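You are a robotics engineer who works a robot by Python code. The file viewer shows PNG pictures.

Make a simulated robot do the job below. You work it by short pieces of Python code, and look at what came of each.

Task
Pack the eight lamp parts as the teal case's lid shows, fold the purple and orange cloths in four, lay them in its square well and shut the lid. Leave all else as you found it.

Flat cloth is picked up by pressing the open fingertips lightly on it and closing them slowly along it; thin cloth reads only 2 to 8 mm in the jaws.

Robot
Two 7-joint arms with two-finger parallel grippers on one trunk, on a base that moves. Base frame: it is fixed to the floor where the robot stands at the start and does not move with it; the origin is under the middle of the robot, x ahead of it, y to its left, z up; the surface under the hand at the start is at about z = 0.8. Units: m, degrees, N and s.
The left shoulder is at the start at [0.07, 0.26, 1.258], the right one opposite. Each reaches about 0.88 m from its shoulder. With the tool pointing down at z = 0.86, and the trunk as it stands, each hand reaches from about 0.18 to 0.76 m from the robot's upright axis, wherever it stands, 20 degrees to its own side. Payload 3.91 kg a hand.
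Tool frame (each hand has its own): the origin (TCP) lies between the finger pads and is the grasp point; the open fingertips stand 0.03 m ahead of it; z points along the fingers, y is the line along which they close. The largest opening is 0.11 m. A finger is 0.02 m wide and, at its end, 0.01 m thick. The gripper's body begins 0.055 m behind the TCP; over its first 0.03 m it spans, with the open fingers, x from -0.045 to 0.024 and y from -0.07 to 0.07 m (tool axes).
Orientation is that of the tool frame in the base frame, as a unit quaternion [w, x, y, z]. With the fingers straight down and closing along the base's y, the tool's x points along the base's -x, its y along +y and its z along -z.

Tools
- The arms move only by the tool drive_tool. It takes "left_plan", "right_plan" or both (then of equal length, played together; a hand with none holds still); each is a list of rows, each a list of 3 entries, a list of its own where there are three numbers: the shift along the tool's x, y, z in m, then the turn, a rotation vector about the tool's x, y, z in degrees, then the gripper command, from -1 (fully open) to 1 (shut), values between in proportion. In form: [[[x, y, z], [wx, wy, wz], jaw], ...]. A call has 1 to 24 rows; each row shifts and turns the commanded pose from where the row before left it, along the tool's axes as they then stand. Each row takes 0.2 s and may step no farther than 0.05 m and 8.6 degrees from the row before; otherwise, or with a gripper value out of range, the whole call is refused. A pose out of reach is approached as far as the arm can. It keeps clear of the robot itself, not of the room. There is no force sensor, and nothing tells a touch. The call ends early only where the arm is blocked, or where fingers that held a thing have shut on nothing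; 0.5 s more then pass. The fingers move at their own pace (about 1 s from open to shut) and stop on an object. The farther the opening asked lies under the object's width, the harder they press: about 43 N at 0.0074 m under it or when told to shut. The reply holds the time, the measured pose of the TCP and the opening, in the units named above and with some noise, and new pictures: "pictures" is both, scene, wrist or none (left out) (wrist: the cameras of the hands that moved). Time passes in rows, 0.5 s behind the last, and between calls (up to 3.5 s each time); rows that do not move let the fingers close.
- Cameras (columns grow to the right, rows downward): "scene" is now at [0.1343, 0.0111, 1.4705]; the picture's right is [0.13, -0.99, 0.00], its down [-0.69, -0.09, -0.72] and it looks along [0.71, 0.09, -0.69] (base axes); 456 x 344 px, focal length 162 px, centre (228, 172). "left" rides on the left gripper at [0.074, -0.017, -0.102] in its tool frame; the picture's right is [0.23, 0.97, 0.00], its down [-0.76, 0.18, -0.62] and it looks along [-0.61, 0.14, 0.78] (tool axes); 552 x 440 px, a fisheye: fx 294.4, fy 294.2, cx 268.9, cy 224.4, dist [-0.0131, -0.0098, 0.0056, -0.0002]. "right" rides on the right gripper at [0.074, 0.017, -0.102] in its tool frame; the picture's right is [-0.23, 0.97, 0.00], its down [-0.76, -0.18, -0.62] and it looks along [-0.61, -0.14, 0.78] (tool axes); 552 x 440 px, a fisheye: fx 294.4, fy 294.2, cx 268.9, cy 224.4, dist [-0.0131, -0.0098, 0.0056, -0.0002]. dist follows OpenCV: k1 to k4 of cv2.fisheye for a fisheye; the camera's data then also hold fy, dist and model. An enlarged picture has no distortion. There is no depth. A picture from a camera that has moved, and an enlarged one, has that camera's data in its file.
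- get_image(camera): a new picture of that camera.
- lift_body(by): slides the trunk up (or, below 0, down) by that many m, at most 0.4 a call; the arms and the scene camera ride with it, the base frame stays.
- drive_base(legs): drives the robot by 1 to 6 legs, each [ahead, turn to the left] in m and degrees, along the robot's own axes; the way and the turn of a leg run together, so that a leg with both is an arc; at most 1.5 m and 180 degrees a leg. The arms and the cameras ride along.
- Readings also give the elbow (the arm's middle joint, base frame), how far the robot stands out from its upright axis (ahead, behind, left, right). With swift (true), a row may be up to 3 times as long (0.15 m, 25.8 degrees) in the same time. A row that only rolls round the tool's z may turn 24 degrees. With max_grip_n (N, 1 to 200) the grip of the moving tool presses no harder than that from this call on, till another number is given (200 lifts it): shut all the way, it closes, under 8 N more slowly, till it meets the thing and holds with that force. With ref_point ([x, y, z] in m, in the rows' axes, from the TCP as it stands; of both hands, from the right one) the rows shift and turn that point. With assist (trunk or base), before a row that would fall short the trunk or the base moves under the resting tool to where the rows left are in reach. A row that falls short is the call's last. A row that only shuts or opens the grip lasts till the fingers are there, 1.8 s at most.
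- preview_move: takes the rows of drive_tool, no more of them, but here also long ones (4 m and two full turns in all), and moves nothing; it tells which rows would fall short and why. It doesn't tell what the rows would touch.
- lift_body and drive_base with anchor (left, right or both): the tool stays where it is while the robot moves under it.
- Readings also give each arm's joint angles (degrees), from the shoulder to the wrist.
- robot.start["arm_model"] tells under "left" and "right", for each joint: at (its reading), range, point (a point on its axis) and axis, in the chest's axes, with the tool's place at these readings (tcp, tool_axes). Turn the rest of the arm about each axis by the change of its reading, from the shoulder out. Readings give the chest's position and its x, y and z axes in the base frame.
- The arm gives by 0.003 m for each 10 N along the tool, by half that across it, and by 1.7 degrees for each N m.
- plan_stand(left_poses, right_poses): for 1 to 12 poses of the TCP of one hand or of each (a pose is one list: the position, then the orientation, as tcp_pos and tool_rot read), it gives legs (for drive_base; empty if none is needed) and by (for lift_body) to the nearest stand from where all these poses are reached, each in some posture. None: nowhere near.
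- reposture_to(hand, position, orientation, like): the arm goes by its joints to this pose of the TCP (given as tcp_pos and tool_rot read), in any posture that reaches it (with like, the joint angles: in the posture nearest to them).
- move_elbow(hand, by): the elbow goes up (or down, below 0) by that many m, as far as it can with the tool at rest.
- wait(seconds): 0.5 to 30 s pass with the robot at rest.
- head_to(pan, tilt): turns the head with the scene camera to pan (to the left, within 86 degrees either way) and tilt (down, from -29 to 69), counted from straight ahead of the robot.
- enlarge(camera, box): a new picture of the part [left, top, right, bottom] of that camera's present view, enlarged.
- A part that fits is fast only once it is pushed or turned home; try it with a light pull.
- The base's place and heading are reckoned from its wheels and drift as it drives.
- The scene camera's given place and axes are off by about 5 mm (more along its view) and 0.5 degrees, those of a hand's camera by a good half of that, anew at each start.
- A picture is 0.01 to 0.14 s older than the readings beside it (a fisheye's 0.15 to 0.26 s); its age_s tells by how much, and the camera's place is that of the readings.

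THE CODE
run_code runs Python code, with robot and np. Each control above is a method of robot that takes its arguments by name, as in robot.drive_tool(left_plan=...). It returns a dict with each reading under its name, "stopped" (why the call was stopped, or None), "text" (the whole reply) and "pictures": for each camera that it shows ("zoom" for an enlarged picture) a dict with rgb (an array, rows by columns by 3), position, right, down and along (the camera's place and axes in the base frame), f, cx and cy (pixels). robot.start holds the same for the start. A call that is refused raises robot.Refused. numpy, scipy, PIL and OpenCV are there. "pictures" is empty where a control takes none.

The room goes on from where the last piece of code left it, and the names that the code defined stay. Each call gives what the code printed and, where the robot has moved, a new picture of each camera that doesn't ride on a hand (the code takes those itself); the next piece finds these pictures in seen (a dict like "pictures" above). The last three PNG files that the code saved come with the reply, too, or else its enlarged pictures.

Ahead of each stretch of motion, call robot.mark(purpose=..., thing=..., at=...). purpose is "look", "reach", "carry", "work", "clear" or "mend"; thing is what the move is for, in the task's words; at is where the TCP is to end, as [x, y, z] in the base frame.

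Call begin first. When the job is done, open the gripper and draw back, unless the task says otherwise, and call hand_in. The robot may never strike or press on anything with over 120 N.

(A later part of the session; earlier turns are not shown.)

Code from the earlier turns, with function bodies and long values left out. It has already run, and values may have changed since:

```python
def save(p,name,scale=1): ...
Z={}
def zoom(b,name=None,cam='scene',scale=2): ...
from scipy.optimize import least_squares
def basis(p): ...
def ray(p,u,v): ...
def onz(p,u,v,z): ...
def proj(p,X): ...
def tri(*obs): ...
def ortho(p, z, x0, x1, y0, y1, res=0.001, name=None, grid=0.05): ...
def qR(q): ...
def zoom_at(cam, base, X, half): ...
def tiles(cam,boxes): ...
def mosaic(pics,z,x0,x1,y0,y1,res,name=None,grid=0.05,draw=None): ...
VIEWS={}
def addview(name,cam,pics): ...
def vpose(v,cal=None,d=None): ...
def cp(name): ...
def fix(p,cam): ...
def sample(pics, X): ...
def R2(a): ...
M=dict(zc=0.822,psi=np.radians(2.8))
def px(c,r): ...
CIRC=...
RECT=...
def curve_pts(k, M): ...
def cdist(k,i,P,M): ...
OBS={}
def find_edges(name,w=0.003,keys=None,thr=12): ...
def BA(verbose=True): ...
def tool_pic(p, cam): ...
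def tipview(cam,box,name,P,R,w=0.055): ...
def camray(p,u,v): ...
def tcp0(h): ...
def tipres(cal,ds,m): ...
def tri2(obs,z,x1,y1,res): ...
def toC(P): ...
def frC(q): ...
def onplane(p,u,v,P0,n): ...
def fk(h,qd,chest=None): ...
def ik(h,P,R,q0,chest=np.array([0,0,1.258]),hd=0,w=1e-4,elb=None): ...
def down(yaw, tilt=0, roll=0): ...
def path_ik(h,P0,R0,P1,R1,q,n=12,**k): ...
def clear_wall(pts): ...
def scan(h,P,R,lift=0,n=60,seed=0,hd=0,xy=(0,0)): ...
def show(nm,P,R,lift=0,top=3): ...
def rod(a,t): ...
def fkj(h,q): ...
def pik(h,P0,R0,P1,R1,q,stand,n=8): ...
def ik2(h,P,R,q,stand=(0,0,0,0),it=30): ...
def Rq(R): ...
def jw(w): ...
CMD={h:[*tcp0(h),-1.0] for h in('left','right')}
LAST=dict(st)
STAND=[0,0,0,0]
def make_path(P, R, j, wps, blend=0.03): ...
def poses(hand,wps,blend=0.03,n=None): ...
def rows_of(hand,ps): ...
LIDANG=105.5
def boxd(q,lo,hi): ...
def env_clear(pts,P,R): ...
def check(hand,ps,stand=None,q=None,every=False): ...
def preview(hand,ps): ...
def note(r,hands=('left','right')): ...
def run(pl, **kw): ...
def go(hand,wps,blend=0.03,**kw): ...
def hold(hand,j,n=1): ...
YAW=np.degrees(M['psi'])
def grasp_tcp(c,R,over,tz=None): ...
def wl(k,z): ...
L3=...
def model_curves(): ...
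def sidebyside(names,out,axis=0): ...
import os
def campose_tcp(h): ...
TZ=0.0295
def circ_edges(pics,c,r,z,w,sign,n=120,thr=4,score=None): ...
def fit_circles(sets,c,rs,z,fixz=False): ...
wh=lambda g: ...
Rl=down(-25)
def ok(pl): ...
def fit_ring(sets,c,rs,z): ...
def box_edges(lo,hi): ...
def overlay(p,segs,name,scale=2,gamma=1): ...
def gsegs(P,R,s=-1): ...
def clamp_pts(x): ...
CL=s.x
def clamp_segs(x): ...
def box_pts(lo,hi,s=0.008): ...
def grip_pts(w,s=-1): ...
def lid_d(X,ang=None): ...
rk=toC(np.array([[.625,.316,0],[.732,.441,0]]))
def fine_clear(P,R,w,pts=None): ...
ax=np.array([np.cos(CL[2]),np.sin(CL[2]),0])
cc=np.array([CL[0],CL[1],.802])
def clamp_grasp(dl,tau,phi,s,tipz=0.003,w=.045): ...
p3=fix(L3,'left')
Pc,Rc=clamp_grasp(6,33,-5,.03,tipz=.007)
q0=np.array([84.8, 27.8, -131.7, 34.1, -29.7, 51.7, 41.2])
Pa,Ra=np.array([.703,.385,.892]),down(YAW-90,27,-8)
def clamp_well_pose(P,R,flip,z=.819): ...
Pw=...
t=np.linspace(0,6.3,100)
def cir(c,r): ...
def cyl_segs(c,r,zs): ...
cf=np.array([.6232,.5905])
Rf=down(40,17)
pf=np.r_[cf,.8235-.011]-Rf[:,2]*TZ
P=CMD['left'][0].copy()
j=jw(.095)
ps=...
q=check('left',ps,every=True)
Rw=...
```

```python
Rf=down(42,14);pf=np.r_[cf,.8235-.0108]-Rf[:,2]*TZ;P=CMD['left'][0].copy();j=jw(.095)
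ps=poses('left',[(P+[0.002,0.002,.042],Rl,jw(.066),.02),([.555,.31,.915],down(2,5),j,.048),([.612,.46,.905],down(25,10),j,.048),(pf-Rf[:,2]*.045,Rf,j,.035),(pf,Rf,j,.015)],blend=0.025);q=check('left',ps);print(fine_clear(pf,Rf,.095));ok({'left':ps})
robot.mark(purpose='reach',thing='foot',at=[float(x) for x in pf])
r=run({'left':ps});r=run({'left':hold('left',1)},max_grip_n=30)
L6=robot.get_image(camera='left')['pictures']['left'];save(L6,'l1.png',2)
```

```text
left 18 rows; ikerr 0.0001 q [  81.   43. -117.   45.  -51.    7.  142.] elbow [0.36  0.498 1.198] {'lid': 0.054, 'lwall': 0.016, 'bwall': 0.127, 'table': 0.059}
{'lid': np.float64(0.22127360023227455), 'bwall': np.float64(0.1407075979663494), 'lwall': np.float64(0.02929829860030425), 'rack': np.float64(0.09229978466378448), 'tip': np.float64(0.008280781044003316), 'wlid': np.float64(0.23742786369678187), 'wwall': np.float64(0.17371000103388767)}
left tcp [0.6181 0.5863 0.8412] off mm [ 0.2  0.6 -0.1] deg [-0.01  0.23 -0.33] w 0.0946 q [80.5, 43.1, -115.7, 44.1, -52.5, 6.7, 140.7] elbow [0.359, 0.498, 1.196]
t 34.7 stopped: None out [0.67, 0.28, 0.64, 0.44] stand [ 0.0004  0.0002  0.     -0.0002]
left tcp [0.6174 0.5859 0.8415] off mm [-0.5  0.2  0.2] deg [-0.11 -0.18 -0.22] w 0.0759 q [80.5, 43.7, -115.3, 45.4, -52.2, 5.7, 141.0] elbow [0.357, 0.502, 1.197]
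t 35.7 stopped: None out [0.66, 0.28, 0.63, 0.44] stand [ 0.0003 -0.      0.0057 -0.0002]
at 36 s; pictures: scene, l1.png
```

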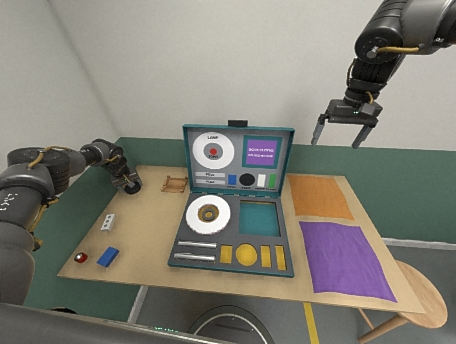

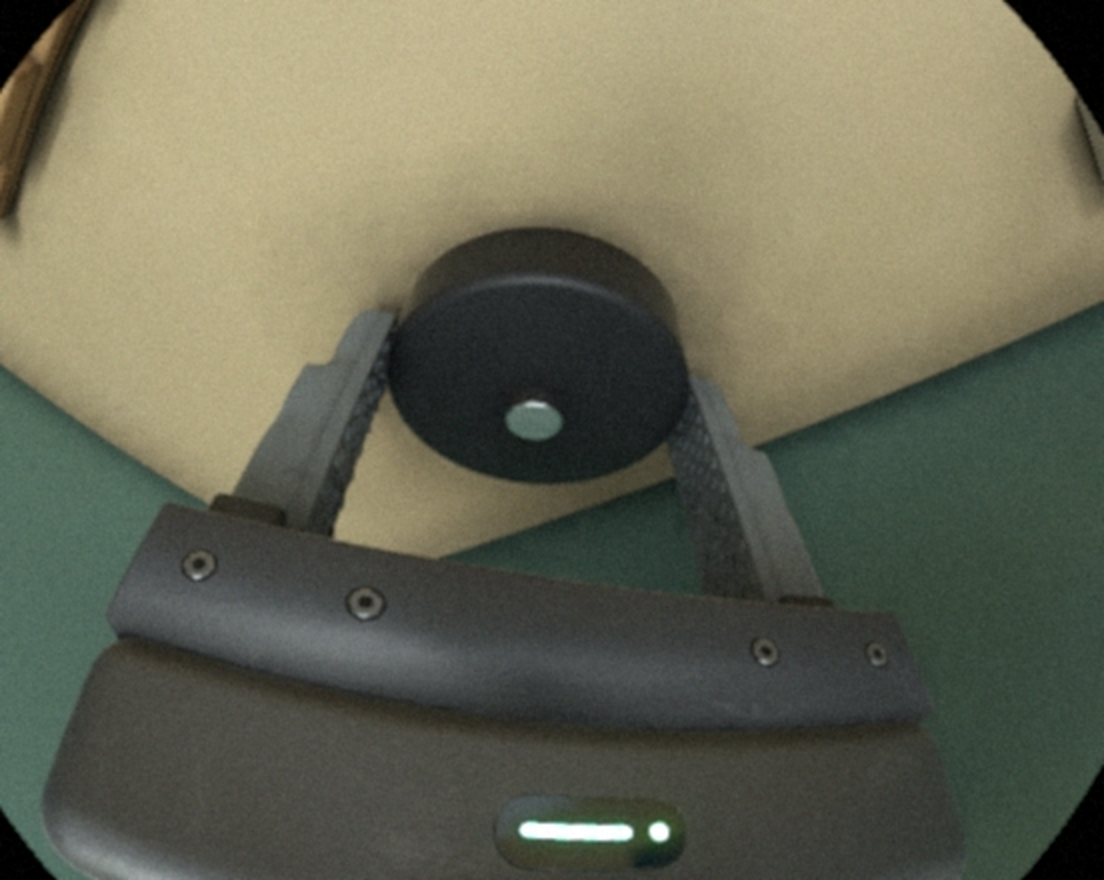

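```python
def carry_pose(P,R,c0,c1,dyaw):
    Rz=rod([0,0,1],np.radians(dyaw));return np.array(c1)+Rz@(P-np.array(c0)),Rz@R
f0=np.r_[cf,.802]
def fp(c,d): return carry_pose(pf,Rf,f0,c,d)
wps=[(*fp([.622,.583,.85],0),1,.02),(*fp([.605,.45,.875],-22),1,.045),(*fp([.53,.28,.88],-50),1,.048),(*fp(wl('footw',.868),-105),1,.048),(*fp(wl('footw',.838),-107),1,.018)]
ps=poses('left',wps,blend=.025);check('left',ps);ok({'left':ps})
robot.mark(purpose='carry',thing='foot',at=[float(x) for x in fp(wl('footw',.82),-107)[0]])
r=run({'left':ps})
L7=robot.get_image(camera='left')['pictures']['left'];save(L7,'l1.png',2)
zoom([210,220,286,277],'z2')
```

```text
left 19 rows; ikerr 0.0001 q [  84.    1. -111.  116.  -63.  -25.  136.] elbow [0.446 0.236 1.207] {'lid': 0.075, 'lwall': 0.018, 'bwall': 0.127, 'table': 0.069}
left tcp [ 0.3619 -0.0185  0.8776] off mm [-0.7 -0.3  0.3] deg [ 0.2  -0.02 -0.06] w 0.0759 q [85.1, 0.1, -112.4, 116.2, -62.1, -24.6, 136.5] elbow [0.446, 0.232, 1.214]
t 40.2 stopped: None out [0.65, 0.28, 0.32, 0.44] stand [ 0.0004 -0.0005  0.      0.0005]
at 40 s; pictures: scene, l1.png, z2.png
```

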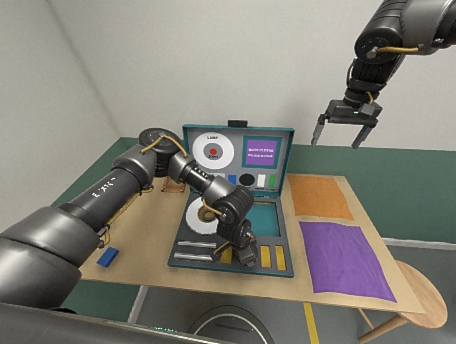

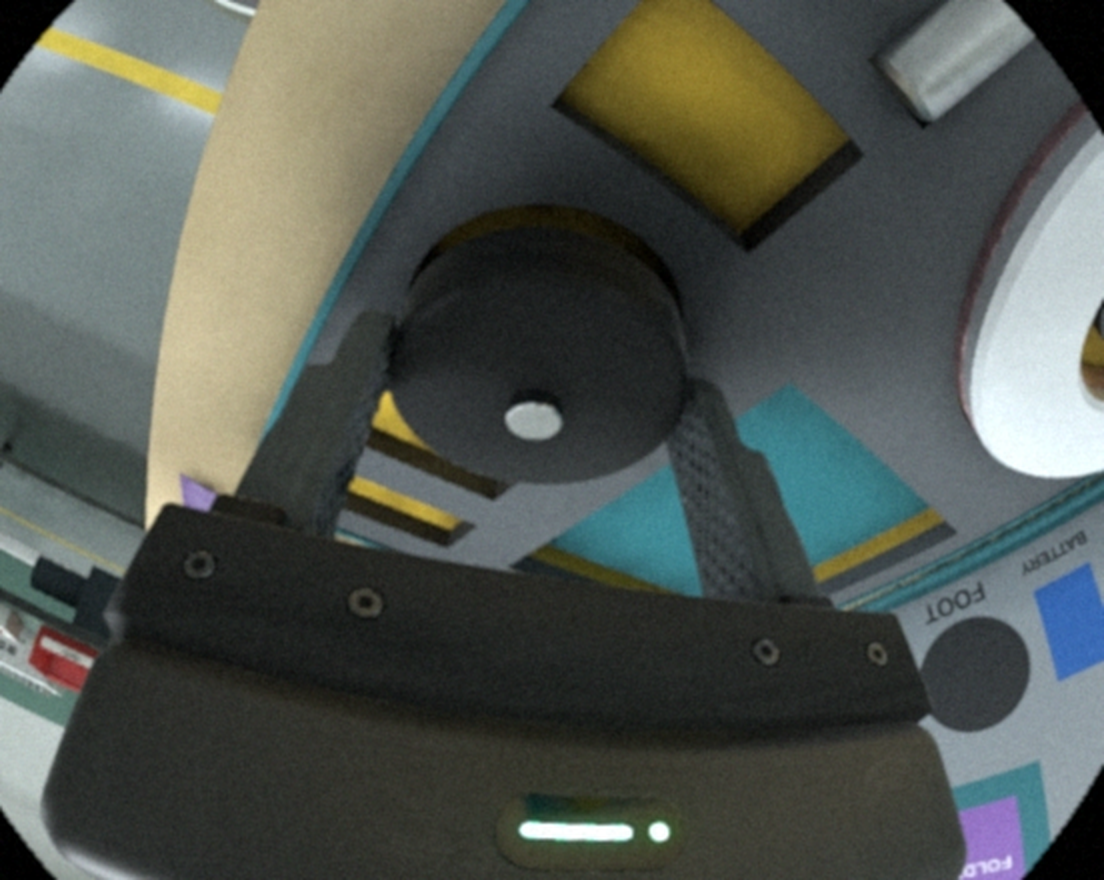

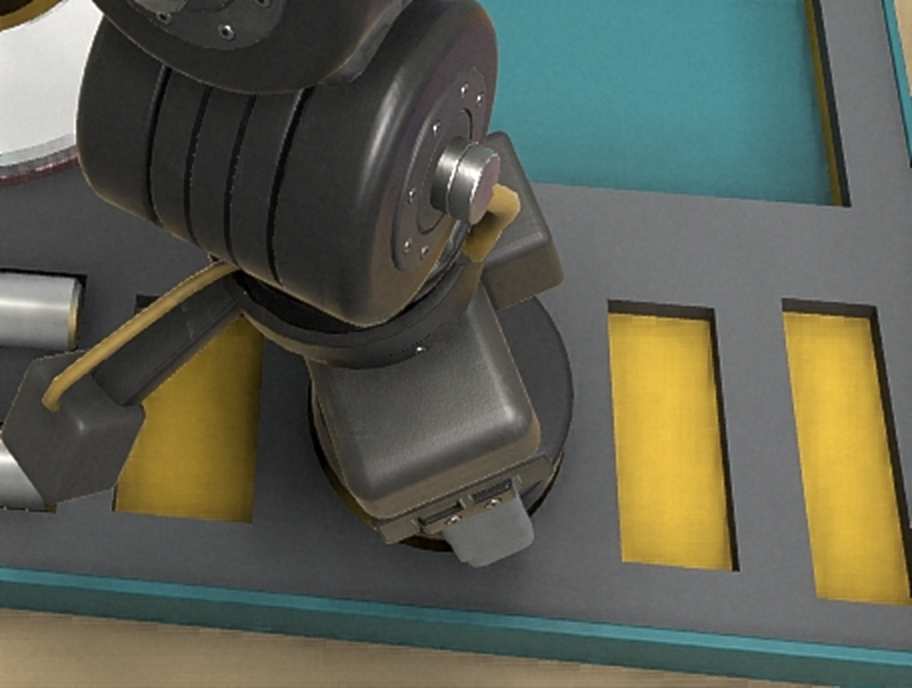

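```python
addview('L7','left',tiles('left',[(260,0,440,130),(180,90,360,260),(170,180,280,290),(350,170,490,300)]))
def reloc(name,keys,w=0.002):
    # fit only this view's own small pose error to the case model
    v=VIEWS[name]
    for ww in(w,0.0015):
        n=find_edges(name,ww,keys)
        def f(d):
            pos,B=vpose(v,d=d);rr=[]
            for k,i,rays in OBS[name]:
                dd=rays@B;P=pos[:2]+dd[:,:2]*((M['zc']-pos[2])/dd[:,2])[:,None];rr.append(cdist(k,i,P,M))
            e=np.concatenate(rr)/0.0003;return np.r_[np.sign(e)*np.sqrt(np.log1p(e*e))*.6,d[:3]/0.0007,d[3:]/np.radians(.1)]
        s=least_squares(f,v['d'],x_scale=0.001);v['d']=s.x
    print(name,n,'shift mm',(v['B'].T@s.x[:3]*1e3).round(2),np.degrees(s.x[3:]).round(2),'med',np.median(abs(s.fun)).round(2))
reloc('L7',['batw','sq','footw','remw','clw'])
c=wl('footw',0)[:2]
overlay(cp('L7')[1],cyl_segs(c,.0383,[.838,.8585])+cyl_segs(c,.0066,[.8665])+cyl_segs(c,M['footw_r'],[M['zc']]),'a1',gamma=.55,scale=1.8)
overlay(fix(Z['z2'],'scene'),cyl_segs(c,.0383,[.838,.8585]),'a2',gamma=.55)
```

```text
L7 81 shift mm [-0.1  -0.04 -0.11] [-0.01 -0.1  -0.06] med 0.1
at 40 s; pictures: a1.png, a2.png
```

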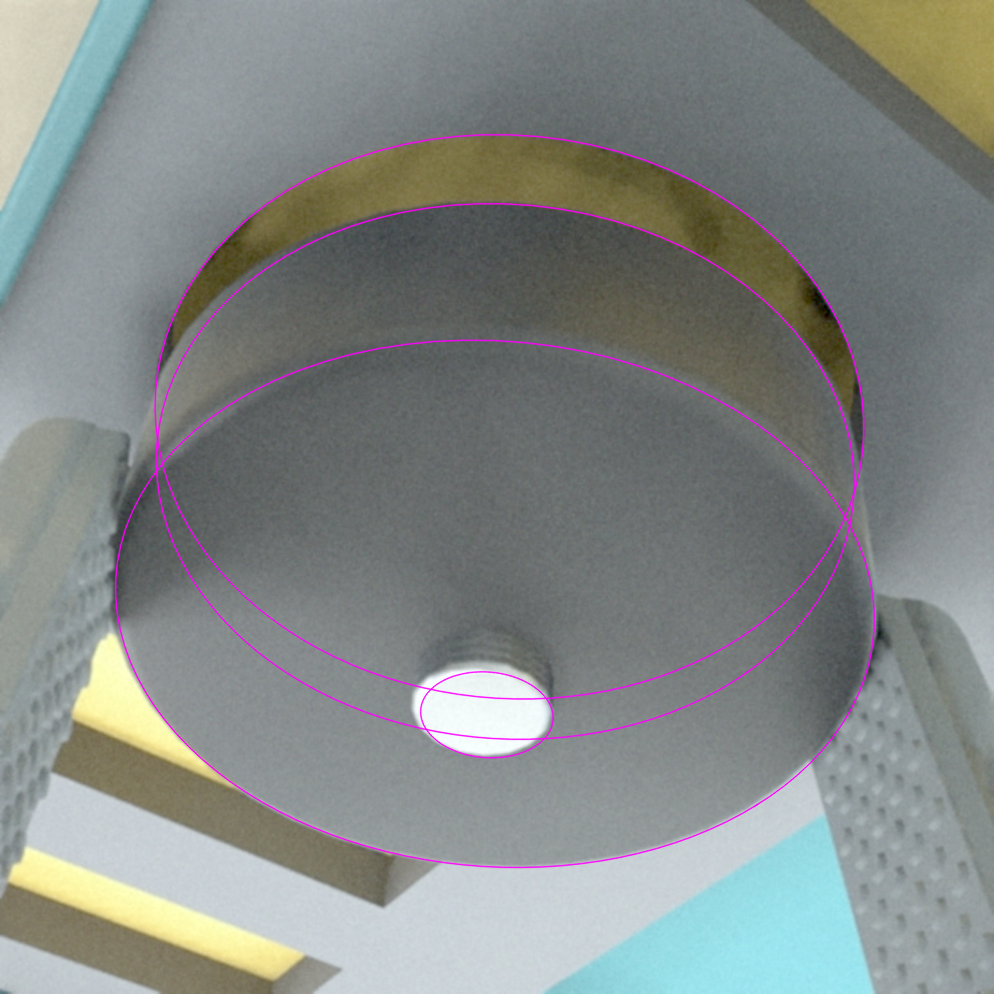

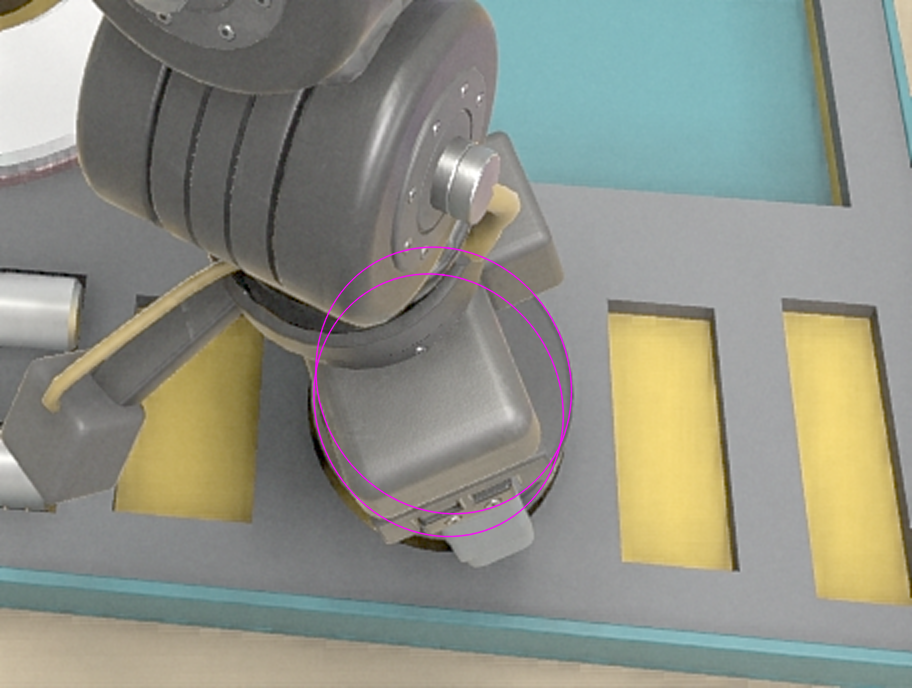

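```python
P,R=CMD['left'][:2];P=P+[.0003,0,-.0175]
robot.mark(purpose='carry',thing='foot',at=[float(x) for x in P])
r=run({'left':[(P+[0,0,.011],R,1),(P+[0,0,.005],R,1),(P+[0,0,.0015],R,1),(P,R,1)]})
assert r['left_tcp_pos'][2]-P[2]<0.003
robot.mark(purpose='clear',thing='foot',at=[float(x) for x in P+[0,0,.045]])
r=run({'left':[(P,R,jw(.092)),(P+[0,0,.001],R,jw(.092))]})
Pm=np.array([.585,.375,.915]);Rm=down(-108,30,-5)
ps=poses('left',[(P+[0.003,0.005,.05],R,jw(.092),.025),([.46,.2,.925],down(-85,22,-2),jw(.07),.048),(Pm,Rm,jw(.07),.045)],blend=.025);check('left',ps);ok({'left':ps})
robot.mark(purpose='reach',thing='clamp',at=[float(x) for x in Pc])
r=run({'left':ps})
zoom([160,190,300,295],'z2')
```

```text
left tcp [ 0.3626 -0.0176  0.8597] off mm [-0.3  0.6 -0.1] deg [0.09 0.05 0.02] w 0.0759 q [82.7, 0.4, -113.5, 114.2, -60.8, -26.1, 133.8] elbow [0.444, 0.235, 1.198]
t 41.5 stopped: None out [0.65, 0.28, 0.33, 0.44] stand [0.0005 0.     0.     0.0005]
left tcp [ 0.3631 -0.0176  0.8598] off mm [ 0.2  0.6 -1. ] deg [ 0.12 -0.11  0.04] w 0.0917 q [82.7, 0.5, -113.5, 114.1, -60.9, -26.1, 133.8] elbow [0.444, 0.235, 1.198]
t 42.4 stopped: None out [0.65, 0.28, 0.33, 0.44] stand [ 0.0005 -0.0001  0.      0.0004]
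left 13 rows; ikerr 0.0001 q [  92.   43. -123.   65.  -49.   43.   15.] elbow [0.367 0.497 1.252] {'lid': 0.065, 'lwall': 0.042, 'bwall': 0.153, 'table': 0.091}
left tcp [0.5848 0.3757 0.9152] off mm [-0.2  0.7  0.2] deg [-0.2   0.03 -0.2 ] w 0.0708 q [91.9, 42.3, -123.0, 64.4, -49.7, 43.3, 14.3] elbow [0.368, 0.496, 1.252]
t 45.5 stopped: None out [0.65, 0.28, 0.58, 0.44] stand [0.0001 0.0002 0.0057 0.0014]
at 46 s; pictures: scene, z2.png
```

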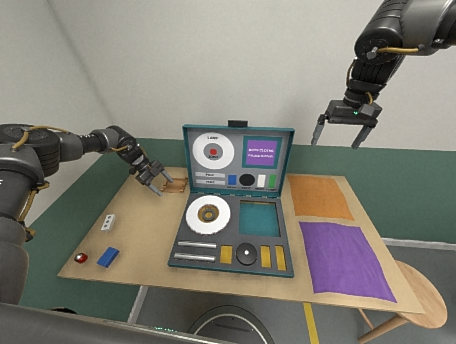

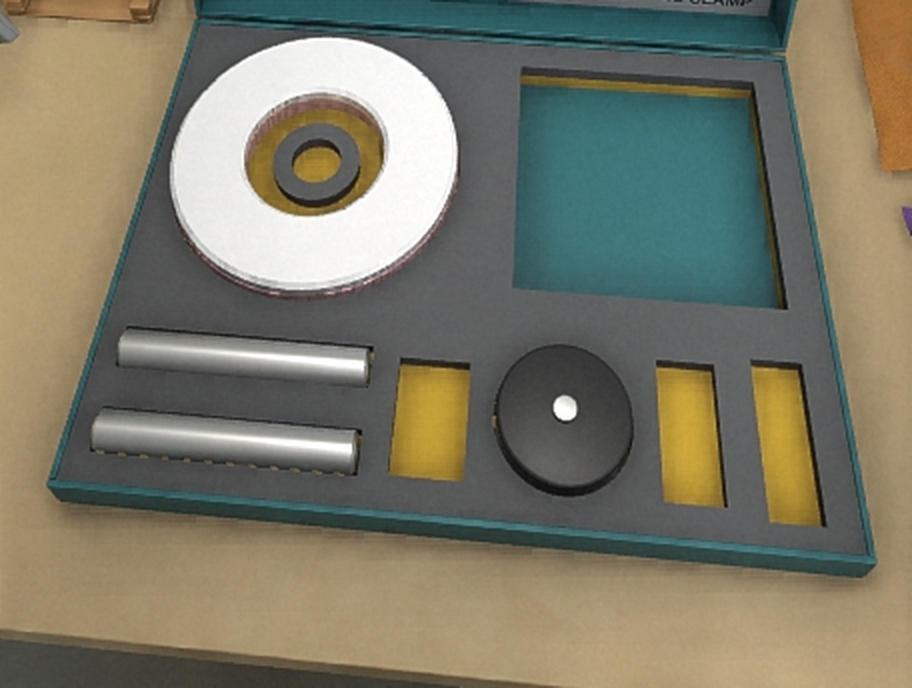

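```python
M0=dict(M)
def o2n(P):
    P=np.array(P,float);q=P.copy();q[...,:2]=(P[...,:2]-[M0['bin_x'],M0['bin_y']])@R2(M0['psi']);return frC(q)
def dyaw(): return np.degrees(M['psi']-M0['psi'])
def move_model(Mb,d):
    m=dict(Mb);c=np.array([Mb['bin_x'],Mb['bin_y']])
    for k in list(CIRC)+list(RECT): m[k+'_x'],m[k+'_y']=R2(d[2])@(np.array([Mb[k+'_x'],Mb[k+'_y']])-c)+c+d[:2]
    m['psi']=Mb['psi']+d[2];return m
def locate(names,keys,ws=(0.005,0.003,0.0015)):
    for w in ws:
        n=[find_edges(nm,w,keys) for nm in names];Mb=dict(M)
        def f(d):
            m=move_model(Mb,d);rr=[]
            for nm in names:
                pos,B=vpose(VIEWS[nm])
                for k,i,rays in OBS[nm]:
                    dd=rays@B;P=pos[:2]+dd[:,:2]*((M['zc']-pos[2])/dd[:,2])[:,None];rr.append(cdist(k,i,P,m))
            return np.concatenate(rr)
        s=least_squares(f,np.zeros(3),loss='cauchy',f_scale=w/6,x_scale=0.001);M.update(move_model(Mb,s.x))
    print('case moved by mm',np.round([1e3*(M[k]-M0[k]) for k in('bin_x','bin_y')],2),'deg %.3f'%dyaw(),n,'med mm %.2f'%(np.median(abs(s.fun))*1e3))
def sync(r):
    for h in('left','right'): CMD[h][:2]=[np.array(r[h+'_tcp_pos']),qR(r[h+'_tool_rot'])]
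def scene_tiles(pts,half=38):
    S=robot.get_image(camera='scene')['pictures']['scene'];o=[]
    for X in pts:
        u,v=proj(S,np.array(X,float))[0];hh=half*.75;u=np.clip(u,half,456-half);v=np.clip(v,hh,344-hh)
        o.append(zoom([int(round(t)) for t in(u-half,v-hh,u+half,v+hh)]))
    return o
robot.mark(purpose='reach',thing='clamp',at=[float(x) for x in Pc])
old={h:[c.copy() for c in CMD[h][:2]] for h in CMD};s0=list(STAND)
r=robot.drive_base(legs=[[0.09,0]]);sync(r);note(r);print(r['robot x, y, heading'])
addview('S1','scene',scene_tiles([wl('sq',.83),wl('bin',.83),wl('batw',.83),wl('remw',.83)],42))
locate(['S1'],['sq','bin','bout','batw','remw','clw'])
print({h:CMD[h][0]-old[h][0] for h in CMD})
```

```text
left tcp [0.6779 0.3748 0.913 ] off mm [0. 0. 0.] deg [0. 0. 0.] w 0.0708 q [91.9, 42.3, -123.0, 64.4, -49.7, 43.1, 14.4] elbow [0.458, 0.495, 1.252]
right tcp [ 0.6914 -0.2576  1.2003] off mm [0. 0. 0.] deg [0. 0. 0.] w 0.11 q [129.0, 18.3, -129.8, 76.2, -75.2, 41.7, 140.1] elbow [0.457, -0.357, 1.475]
t 47.3 stopped: None out [0.66, 0.28, 0.58, 0.44] stand [ 0.0935  0.0003 -0.0573  0.0012]
[0.0865, -0.0002, 0.1]
case moved by mm [-1.28 -0.51] deg -0.086 [155] med mm 0.19
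{'left': array([ 0.0929, -0.0002, -0.002 ]), 'right': array([ 0.0934, -0.0004, -0.0026])}
at 47 s; pictures: scene, 219_zoom.png, 220_zoom.png, 221_zoom.png
```

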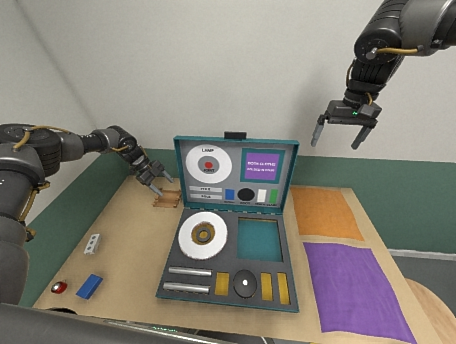

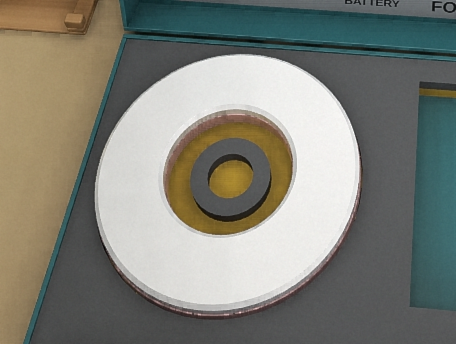

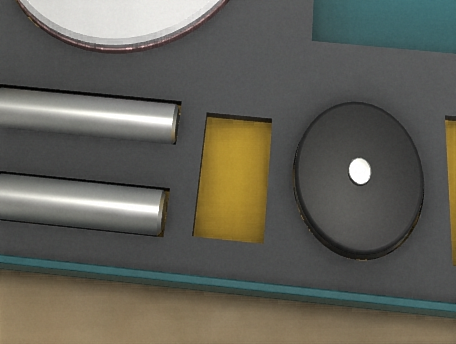

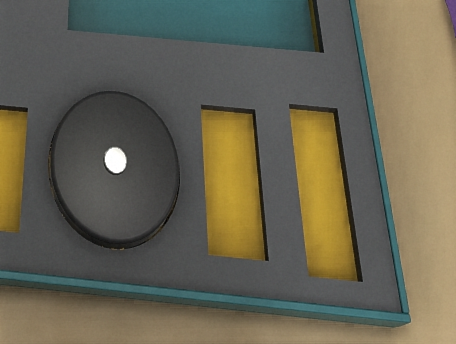

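```python
print(LAST['chest axes'])
r=robot.wait(seconds=1.0);sync(r);note(r);print(r['robot x, y, heading'],r['chest axes'])
addview('S1','scene',scene_tiles([wl('sq',.83),wl('bin',.83),wl('batw',.83),wl('remw',.83)],42))
locate(['S1'],['sq','bin','bout','batw','remw','clw'])
print({h:CMD[h][0]-old[h][0] for h in CMD})
L8=robot.get_image(camera='left')['pictures']['left'];save(L8,'l1.png',2)
```

```text
[[1.0, -0.001, -0.003], [0.001, 1.0, -0.0003], [0.003, 0.0003, 1.0]]
left tcp [0.6753 0.375  0.9146] off mm [0. 0. 0.] deg [0. 0. 0.] w 0.0708 q [91.9, 42.4, -122.9, 64.6, -49.7, 43.0, 14.5] elbow [0.457, 0.496, 1.252]
right tcp [ 0.6884 -0.2577  1.2017] off mm [0. 0. 0.] deg [0. 0. 0.] w 0.11 q [129.0, 18.4, -129.7, 76.3, -75.1, 41.5, 140.3] elbow [0.456, -0.357, 1.475]
t 48.3 stopped: None out [0.65, 0.28, 0.58, 0.44] stand [ 0.0906  0.0001 -0.0516  0.0013]
[0.0926, -0.0018, -0.1] [[1.0, -0.0009, -0.001], [0.0009, 1.0, -0.0001], [0.001, 0.0001, 1.0]]
case moved by mm [ 1.26 -0.39] deg -0.077 [180] med mm 0.10
{'left': array([ 0.0903,  0.    , -0.0004]), 'right': array([ 0.0904, -0.0005, -0.0012])}
at 48 s; pictures: scene, l1.png
```

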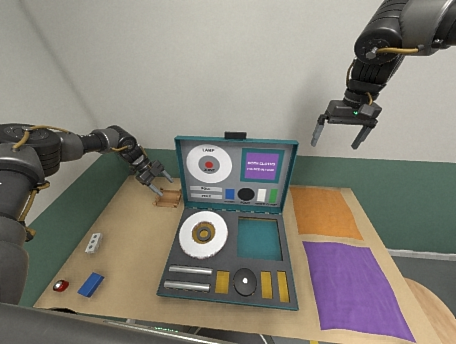

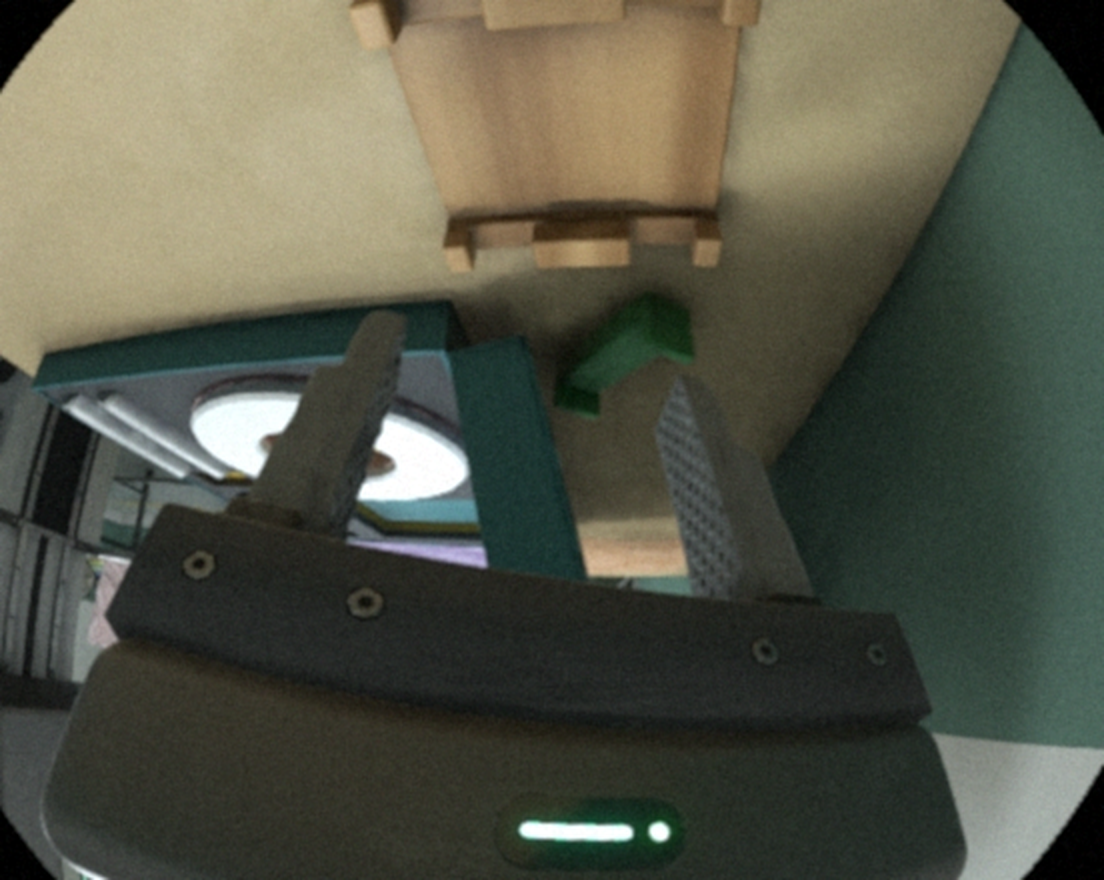

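```python
Rz=rod([0,0,1],np.radians(-0.055))
for h in CMD: CMD[h][:2]=[Rz@old[h][0]+[.0899,0,0],Rz@old[h][1]]
print(CMD['left'][0],CMD['right'][0])
CL0=CL.copy();CL[:2]=o2n(np.r_[CL0[:2],0])[:2];CL[2]=CL0[2]+np.radians(dyaw())
p=fix(zoom([240,125,360,245],cam='left'),'left')
lidsegs=[frC(np.array([[.117+u*np.cos(np.radians(180-LIDANG))+w*np.sin(np.radians(LIDANG)),.1145,.829+u*np.sin(np.radians(LIDANG))+w*np.cos(np.radians(LIDANG))] for u,w in[(.3,0),(0,0),(0,.038),(.3,.038)]]))]
overlay(p,clamp_segs(CL)+lidsegs,'a1',gamma=.55,scale=1.8)
ax=np.array([np.cos(CL[2]),np.sin(CL[2]),0]);cc=np.array([CL[0],CL[1],.802])
for dl,tau,phi in[(0,30,0),(3,30,0),(3,30,-3),(5,32,-3)]:
    Pc,Rc=clamp_grasp(dl,tau,phi,.033,tipz=.007,w=.042)
    ps=poses('left',[(Pc-Rc[:,2]*.05+[-.012,.005,0],Rc,jw(.044),.03),(Pc-Rc[:,2]*.02,Rc,jw(.044),.02),(Pc,Rc,jw(.044),.012)],blend=.012)
    print(dl,tau,phi,Pc);q=check('left',ps);preview('left',ps)
    cs=[fine_clear(P,R,.044) for P,R,_ in ps];print({k:round(min(c[k] for c in cs),3) for k in cs[0]})
```

```text
[0.6753 0.3744 0.915 ] [ 0.6876 -0.2578  1.2029]
0 30 0 [0.727  0.2782 0.8395]
left 8 rows; ikerr 0.0047 q [  78.   11. -145.   24.  -38.   72.   10.] elbow [0.523 0.315 1.159] {'lid': -0.006, 'lwall': 0.1, 'bwall': -0.021, 'table': 0.026}
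left hand would fall short: row 5 (row 5: joint 3 at its end (1 is at the shoulder); short by 0.009 m and 1.0 degrees; another posture of the arm reaches the last pose; with assist the robot looks for a place from which the rows are in reach)
{'lid': np.float64(0.018), 'bwall': np.float64(-0.002), 'lwall': np.float64(0.144), 'rack': np.float64(0.014), 'tip': np.float64(0.007), 'wlid': np.float64(0.047), 'wwall': np.float64(-0.014)}
3 30 0 [0.7263 0.2786 0.8395]
left 8 rows; ikerr 0.0003 q [  78.   11. -144.   23.  -38.   72.   13.] elbow [0.522 0.317 1.158] {'lid': -0.003, 'lwall': 0.099, 'bwall': -0.015, 'table': 0.026}
every row is in reach
{'lid': np.float64(0.016), 'bwall': np.float64(0.006), 'lwall': np.float64(0.144), 'rack': np.float64(0.015), 'tip': np.float64(0.007), 'wlid': np.float64(0.047), 'wwall': np.float64(-0.009)}
3 30 -3 [0.7253 0.2801 0.8409]
left 8 rows; ikerr 0.0001 q [  80.   15. -137.   31.  -41.   64.   10.] elbow [0.522 0.34  1.173] {'lid': 0.008, 'lwall': 0.096, 'bwall': -0.008, 'table': 0.027}
every row is in reach
{'lid': np.float64(0.016), 'bwall': np.float64(0.013), 'lwall': np.float64(0.144), 'rack': np.float64(0.014), 'tip': np.float64(0.007), 'wlid': np.float64(0.047), 'wwall': np.float64(0.001)}
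5 32 -3 [0.7253 0.2813 0.8407]
left 8 rows; ikerr 0.0001 q [  79.   16. -137.   29.  -40.   66.   12.] elbow [0.52  0.342 1.168] {'lid': 0.015, 'lwall': 0.096, 'bwall': -0.005, 'table': 0.022}
every row is in reach
{'lid': np.float64(0.019), 'bwall': np.float64(0.012), 'lwall': np.float64(0.143), 'rack': np.float64(0.013), 'tip': np.float64(0.007), 'wlid': np.float64(0.054), 'wwall': np.float64(0.001)}
at 48 s; pictures: scene, a1.png
```

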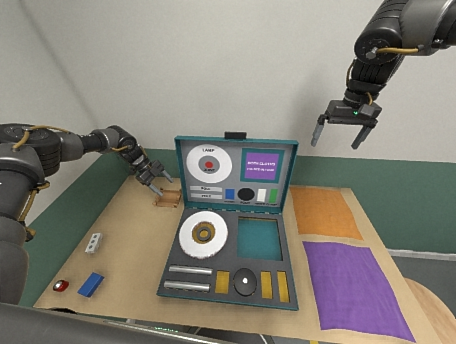

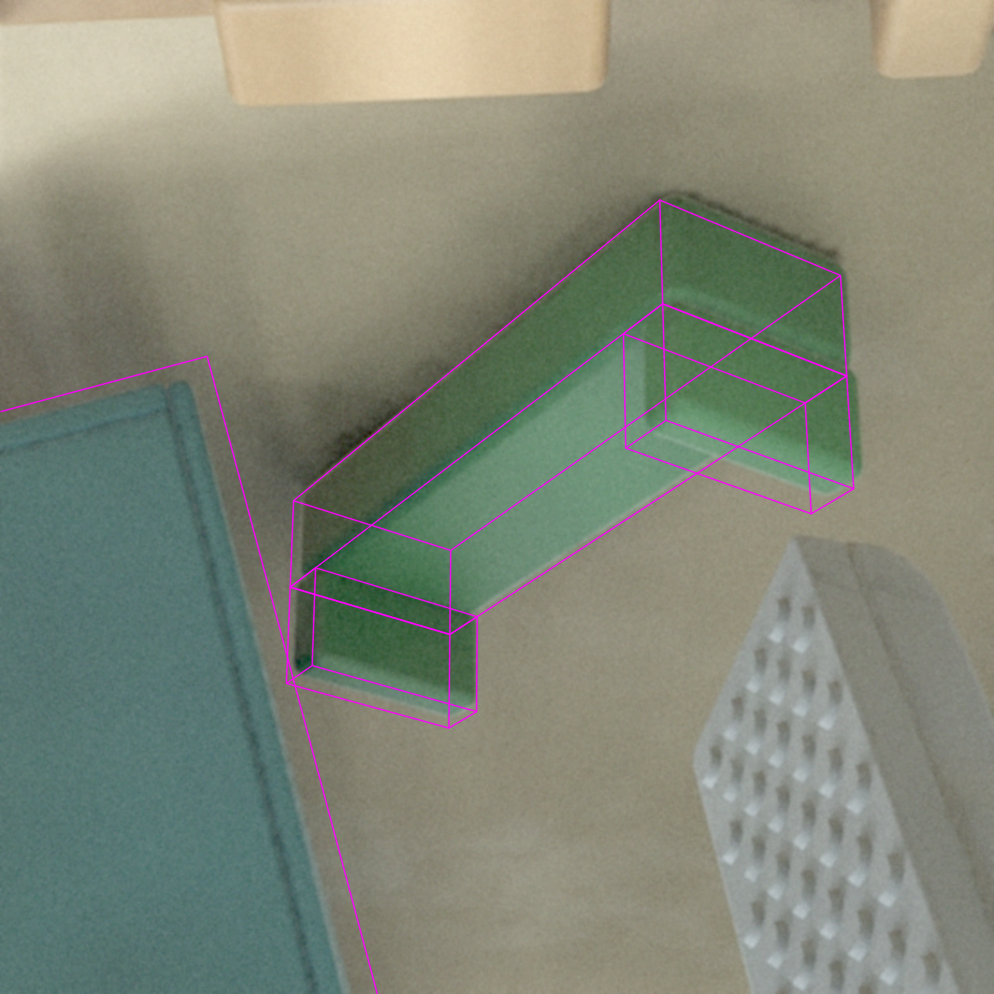

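```python
CL[:2]+=[0.0008,0.0005];ax=np.array([np.cos(CL[2]),np.sin(CL[2]),0]);cc=np.array([CL[0],CL[1],.802])
def allclear(P,R,w,q):
    q,e,pts=ik2('left',P,R,q,STAND,it=60);c=fine_clear(P,R,w,pts);c['e']=e;return c,q
res=[]
qs=np.array([80.,15,-137,31,-41,64,10])
for dl in(4,7,10,13):
  for tau in(26,29,32,35):
    for phi in(0,-3,-6):
        P,R=clamp_grasp(dl,tau,phi,.034,tipz=.007,w=.042);c,q=allclear(P,R,.044,qs)
        res.append((min(c['lid'],c['bwall'],c['wlid'],c['wwall']-.004),dl,tau,phi,{k:round(float(v),3) for k,v in c.items()}))
for x in sorted(res,key=lambda x:-x[0])[:14]: print(x)
```

```text
(np.float64(0.02103809890674335), 13, 35, -6, {'lid': 0.022, 'bwall': 0.027, 'lwall': 0.219, 'rack': 0.013, 'tip': 0.007, 'wlid': 0.044, 'wwall': 0.025, 'e': 0.0})
(np.float64(0.018501050742032038), 10, 32, -6, {'lid': 0.019, 'bwall': 0.026, 'lwall': 0.224, 'rack': 0.013, 'tip': 0.007, 'wlid': 0.033, 'wwall': 0.023, 'e': 0.0})
(np.float64(0.016949664443101652), 13, 32, -6, {'lid': 0.017, 'bwall': 0.029, 'lwall': 0.223, 'rack': 0.015, 'tip': 0.007, 'wlid': 0.039, 'wwall': 0.029, 'e': 0.0})
(np.float64(0.014451866665969006), 10, 35, -6, {'lid': 0.024, 'bwall': 0.023, 'lwall': 0.22, 'rack': 0.012, 'tip': 0.007, 'wlid': 0.038, 'wwall': 0.018, 'e': 0.0})
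(np.float64(0.014238392681260589), 13, 32, -3, {'lid': 0.017, 'bwall': 0.023, 'lwall': 0.226, 'rack': 0.015, 'tip': 0.007, 'wlid': 0.025, 'wwall': 0.018, 'e': 0.0})
(np.float64(0.013913472035046871), 7, 29, -6, {'lid': 0.014, 'bwall': 0.025, 'lwall': 0.23, 'rack': 0.014, 'tip': 0.007, 'wlid': 0.022, 'wwall': 0.022, 'e': 0.0})
(np.float64(0.012756268855876187), 7, 32, -6, {'lid': 0.02, 'bwall': 0.022, 'lwall': 0.226, 'rack': 0.012, 'tip': 0.007, 'wlid': 0.027, 'wwall': 0.017, 'e': 0.0})
(np.float64(0.012385437754563784), 10, 29, -6, {'lid': 0.012, 'bwall': 0.028, 'lwall': 0.228, 'rack': 0.015, 'tip': 0.007, 'wlid': 0.027, 'wwall': 0.027, 'e': 0.0})
(np.float64(0.012221344592225649), 4, 29, -6, {'lid': 0.015, 'bwall': 0.022, 'lwall': 0.232, 'rack': 0.013, 'tip': 0.007, 'wlid': 0.016, 'wwall': 0.016, 'e': 0.0})
(np.float64(0.012064130646759156), 10, 29, -3, {'lid': 0.012, 'bwall': 0.022, 'lwall': 0.232, 'rack': 0.015, 'tip': 0.007, 'wlid': 0.013, 'wwall': 0.017, 'e': 0.0})
(np.float64(0.010846652489176316), 13, 29, -6, {'lid': 0.011, 'bwall': 0.032, 'lwall': 0.227, 'rack': 0.016, 'tip': 0.007, 'wlid': 0.032, 'wwall': 0.033, 'e': 0.0})
(np.float64(0.010478703266174524), 13, 29, -3, {'lid': 0.01, 'bwall': 0.026, 'lwall': 0.23, 'rack': 0.017, 'tip': 0.007, 'wlid': 0.019, 'wwall': 0.022, 'e': 0.0})
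(np.float64(0.010372658998181458), 13, 35, -3, {'lid': 0.023, 'bwall': 0.021, 'lwall': 0.222, 'rack': 0.014, 'tip': 0.007, 'wlid': 0.031, 'wwall': 0.014, 'e': 0.0})
(np.float64(0.009405447868813803), 4, 26, -6, {'lid': 0.009, 'bwall': 0.025, 'lwall': 0.237, 'rack': 0.014, 'tip': 0.007, 'wlid': 0.011, 'wwall': 0.022, 'e': 0.0})
at 48 s; pictures: none, as the robot has not moved
```

```python
Pc,Rc=clamp_grasp(10,32,-6,.034,tipz=.007,w=.042)
print(Pc,'closing axis az,el',np.degrees(np.arctan2(Rc[1,1],Rc[0,1])-CL[2]+np.pi/2),np.degrees(np.arcsin(Rc[2,1])))
def pathclear(ps,w,held=None):
    q=np.array(LAST['left_joint angles']);cs=[]
    for P,R,_ in ps:
        c,q=allclear(P,R,w,q);c['e']*=-1
        if held is not None:
            X=toC(P+held@R.T);c['h_lid']=lid_d(X).min();c['h_rack']=boxd(X,[.122,.155,.8],[.236,.28,.826]).min();c['h_z']=X[:,2].min()
        cs.append(c)
    print(len(ps),'rows',q.round(),{k:round(float(min(c[k] for c in cs)),3) for k in cs[0]})
Ppre=Pc+[.002,.016,.034];j=jw(.048)
ps=poses('left',[(Ppre+[-.008,.02,.012],Rc,j,.03),(Ppre,Rc,j,.02)],blend=.012)
pathclear(ps+[(Ppre+(Pc-Ppre)*t,Rc,j) for t in(.3,.6,1)],.048);ok({'left':ps})
robot.mark(purpose='reach',thing='clamp',at=[float(x) for x in Pc])
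r=run({'left':ps})
p=fix(zoom([170,90,370,290],cam='left'),'left')
fs=[Pc+e@Rc.T for g in(-1,1) for e in box_edges([-.01,g*.024,0],[.01,g*.034,TZ])]
overlay(p,clamp_segs(CL)+lidsegs+fs,'a1',gamma=.55,scale=1.8)
```

```text
[0.724  0.2846 0.8419] closing axis az,el 13.187895525864963 5.085669177968451
8 rows [  80.   23. -125.   41.  -42.   53.   14.] {'lid': 0.019, 'bwall': 0.023, 'lwall': 0.143, 'rack': 0.013, 'tip': 0.007, 'wlid': 0.034, 'wwall': 0.02, 'e': -0.0}
left tcp [0.7253 0.3008 0.8754] off mm [-0.7  0.2 -0.5] deg [ 0.09  0.2  -0.03] w 0.0469 q [84.4, 25.6, -125.9, 43.6, -45.3, 53.8, 13.1] elbow [0.508, 0.401, 1.207]
t 49.9 stopped: None out [0.71, 0.28, 0.48, 0.44] stand [ 0.0898  0.     -0.0458  0.0014]
at 50 s; pictures: scene, a1.png
```

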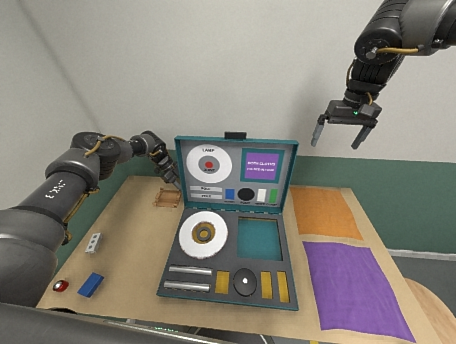

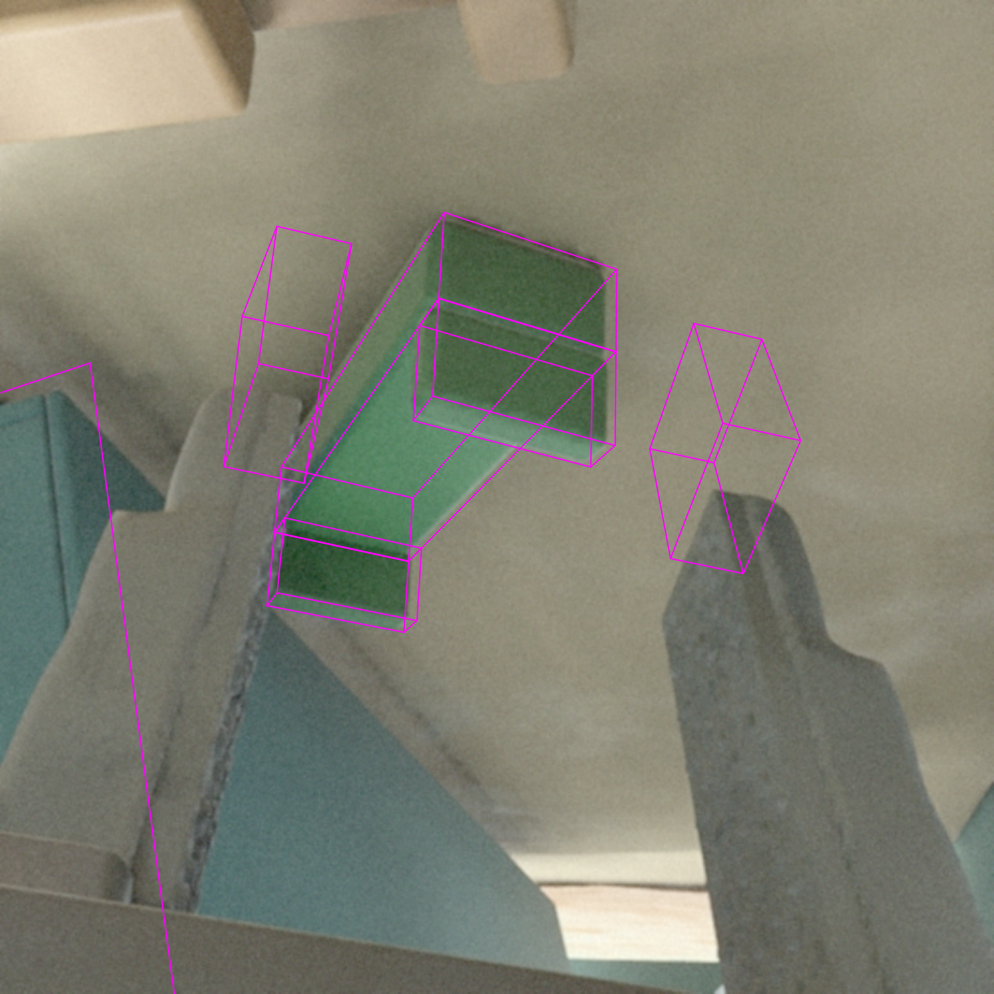

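```python
Pc=Pc-ax*0.002+[-.0007,0,0]
robot.mark(purpose='reach',thing='clamp',at=[float(x) for x in Pc])
r=go('left',[(Pc,Rc,j,.011)])
assert not r['stopped']
r=run({'left':hold('left',1)},max_grip_n=25)
p=fix(zoom([170,120,370,320],cam='left'),'left');Z['cl']=p
overlay(p,clamp_segs(CL)+lidsegs,'a1',gamma=.55,scale=1.8)
```

```text
left tcp [0.7214 0.283  0.8415] off mm [-0.8  0.1 -0.4] deg [ 0.09  0.2  -0.03] w 0.0469 q [80.3, 23.4, -124.7, 41.2, -43.1, 52.1, 13.8] elbow [0.509, 0.387, 1.182]
t 51.4 stopped: None out [0.71, 0.28, 0.46, 0.44] stand [ 0.0898 -0.0001 -0.0516  0.0014]
left tcp [0.7209 0.283  0.8425] off mm [-1.3  0.1  0.6] deg [ 0.02  0.29 -0.05] w 0.0282 q [80.4, 23.5, -124.6, 41.3, -43.2, 52.1, 13.8] elbow [0.509, 0.387, 1.183]
t 52.5 stopped: None out [0.71, 0.28, 0.46, 0.44] stand [ 0.0895 -0.0001 -0.0516  0.0014]
at 53 s; pictures: scene, a1.png
```

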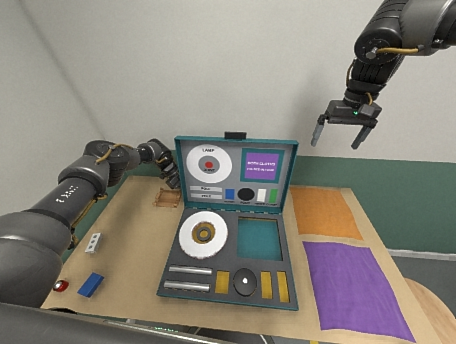

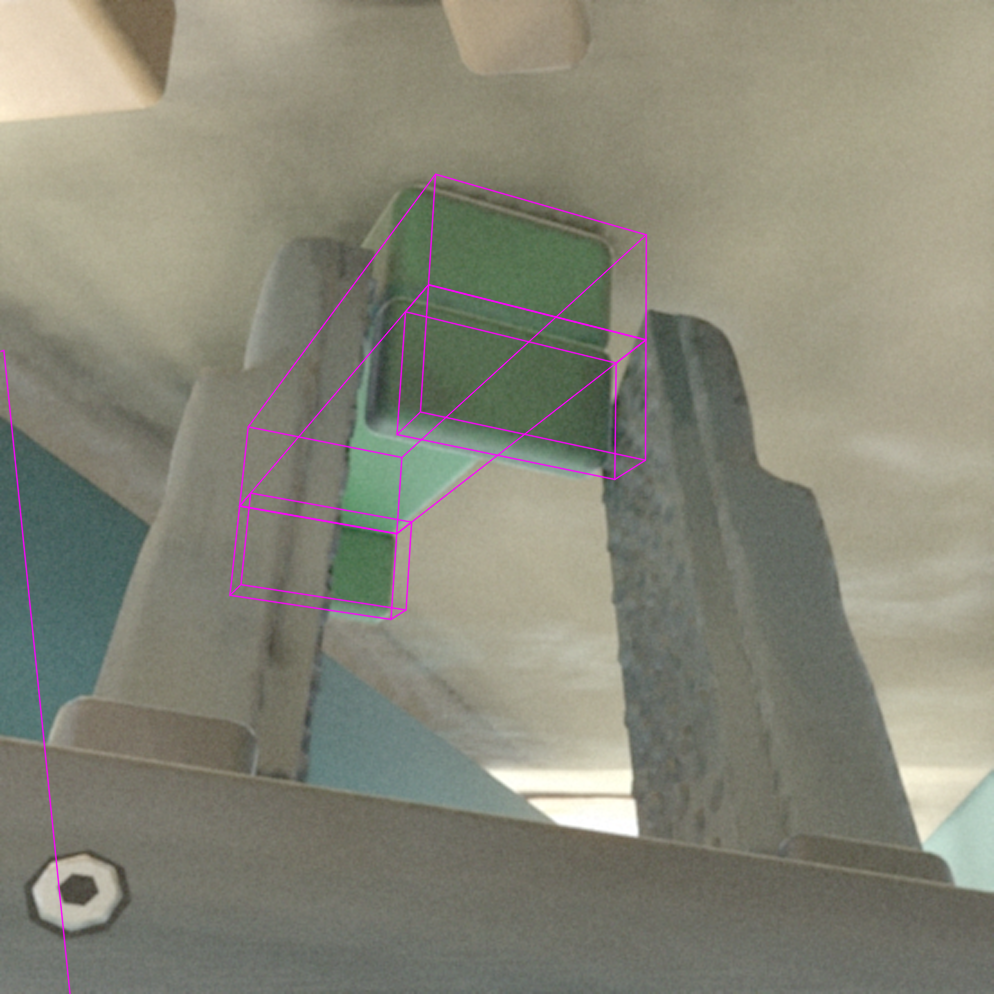

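```python
def clamp_cloud(x):
    return np.concatenate([np.linspace(e[0],e[1],8) for e in clamp_segs(x)])
CLg=CL.copy();CLg[:3]+=[-.002,.0005,np.radians(2)]
held=(clamp_cloud(CLg)-Pc)@Rc
def yawed(R,a): return rod([0,0,1],np.radians(a))@R
wps=[(Pc+[.001,.004,.007],yawed(Rc,3),1,.006),(Pc+[.002,.022,.024],yawed(Rc,14),1,.014),(Pc+[-.002,.045,.046],yawed(Rc,17),1,.02),(Pc+[-.02,.112,.068],yawed(Rc,14),1,.03)]
ps=poses('left',wps,blend=.01);pathclear(ps,.028,held);check('left',ps);ok({'left':ps})
robot.mark(purpose='carry',thing='clamp',at=[float(x) for x in wl('clw',.86)+[.047,.003,0]])
r=run({'left':ps},max_grip_n=32)
p=fix(zoom([170,120,370,320],cam='left'),'left');Z['cl2']=p
P,R=CMD['left'][:2]
overlay(p,[P+((e-Pc)@Rc)@R.T for e in clamp_segs(CLg)],'a1',gamma=.7,scale=1.8)
zoom([125,150,201,207],'z2')
```

```text
9 rows [  87.   42. -117.   55.  -51.   45.   16.] {'lid': 0.017, 'bwall': 0.028, 'lwall': 0.111, 'rack': 0.018, 'tip': 0.01, 'wlid': 0.036, 'wwall': 0.026, 'e': -0.0, 'h_lid': 0.0, 'h_rack': 0.013, 'h_z': 0.804}
left 9 rows; ikerr 0.0000 q [  87.   42. -117.   55.  -51.   45.   16.] elbow [0.458 0.492 1.231] {'lid': 0.024, 'lwall': 0.084, 'bwall': 0.019, 'table': 0.025}
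left tcp [0.7022 0.3955 0.91  ] off mm [0.  0.6 0.1] deg [-0.11  0.03 -0.19] w 0.0279 q [87.1, 42.0, -116.4, 54.5, -51.5, 44.6, 15.6] elbow [0.459, 0.492, 1.23]
t 54.8 stopped: None out [0.67, 0.28, 0.57, 0.44] stand [ 0.0898  0.0001 -0.0516  0.0014]
at 55 s; pictures: scene, a1.png, z2.png
```

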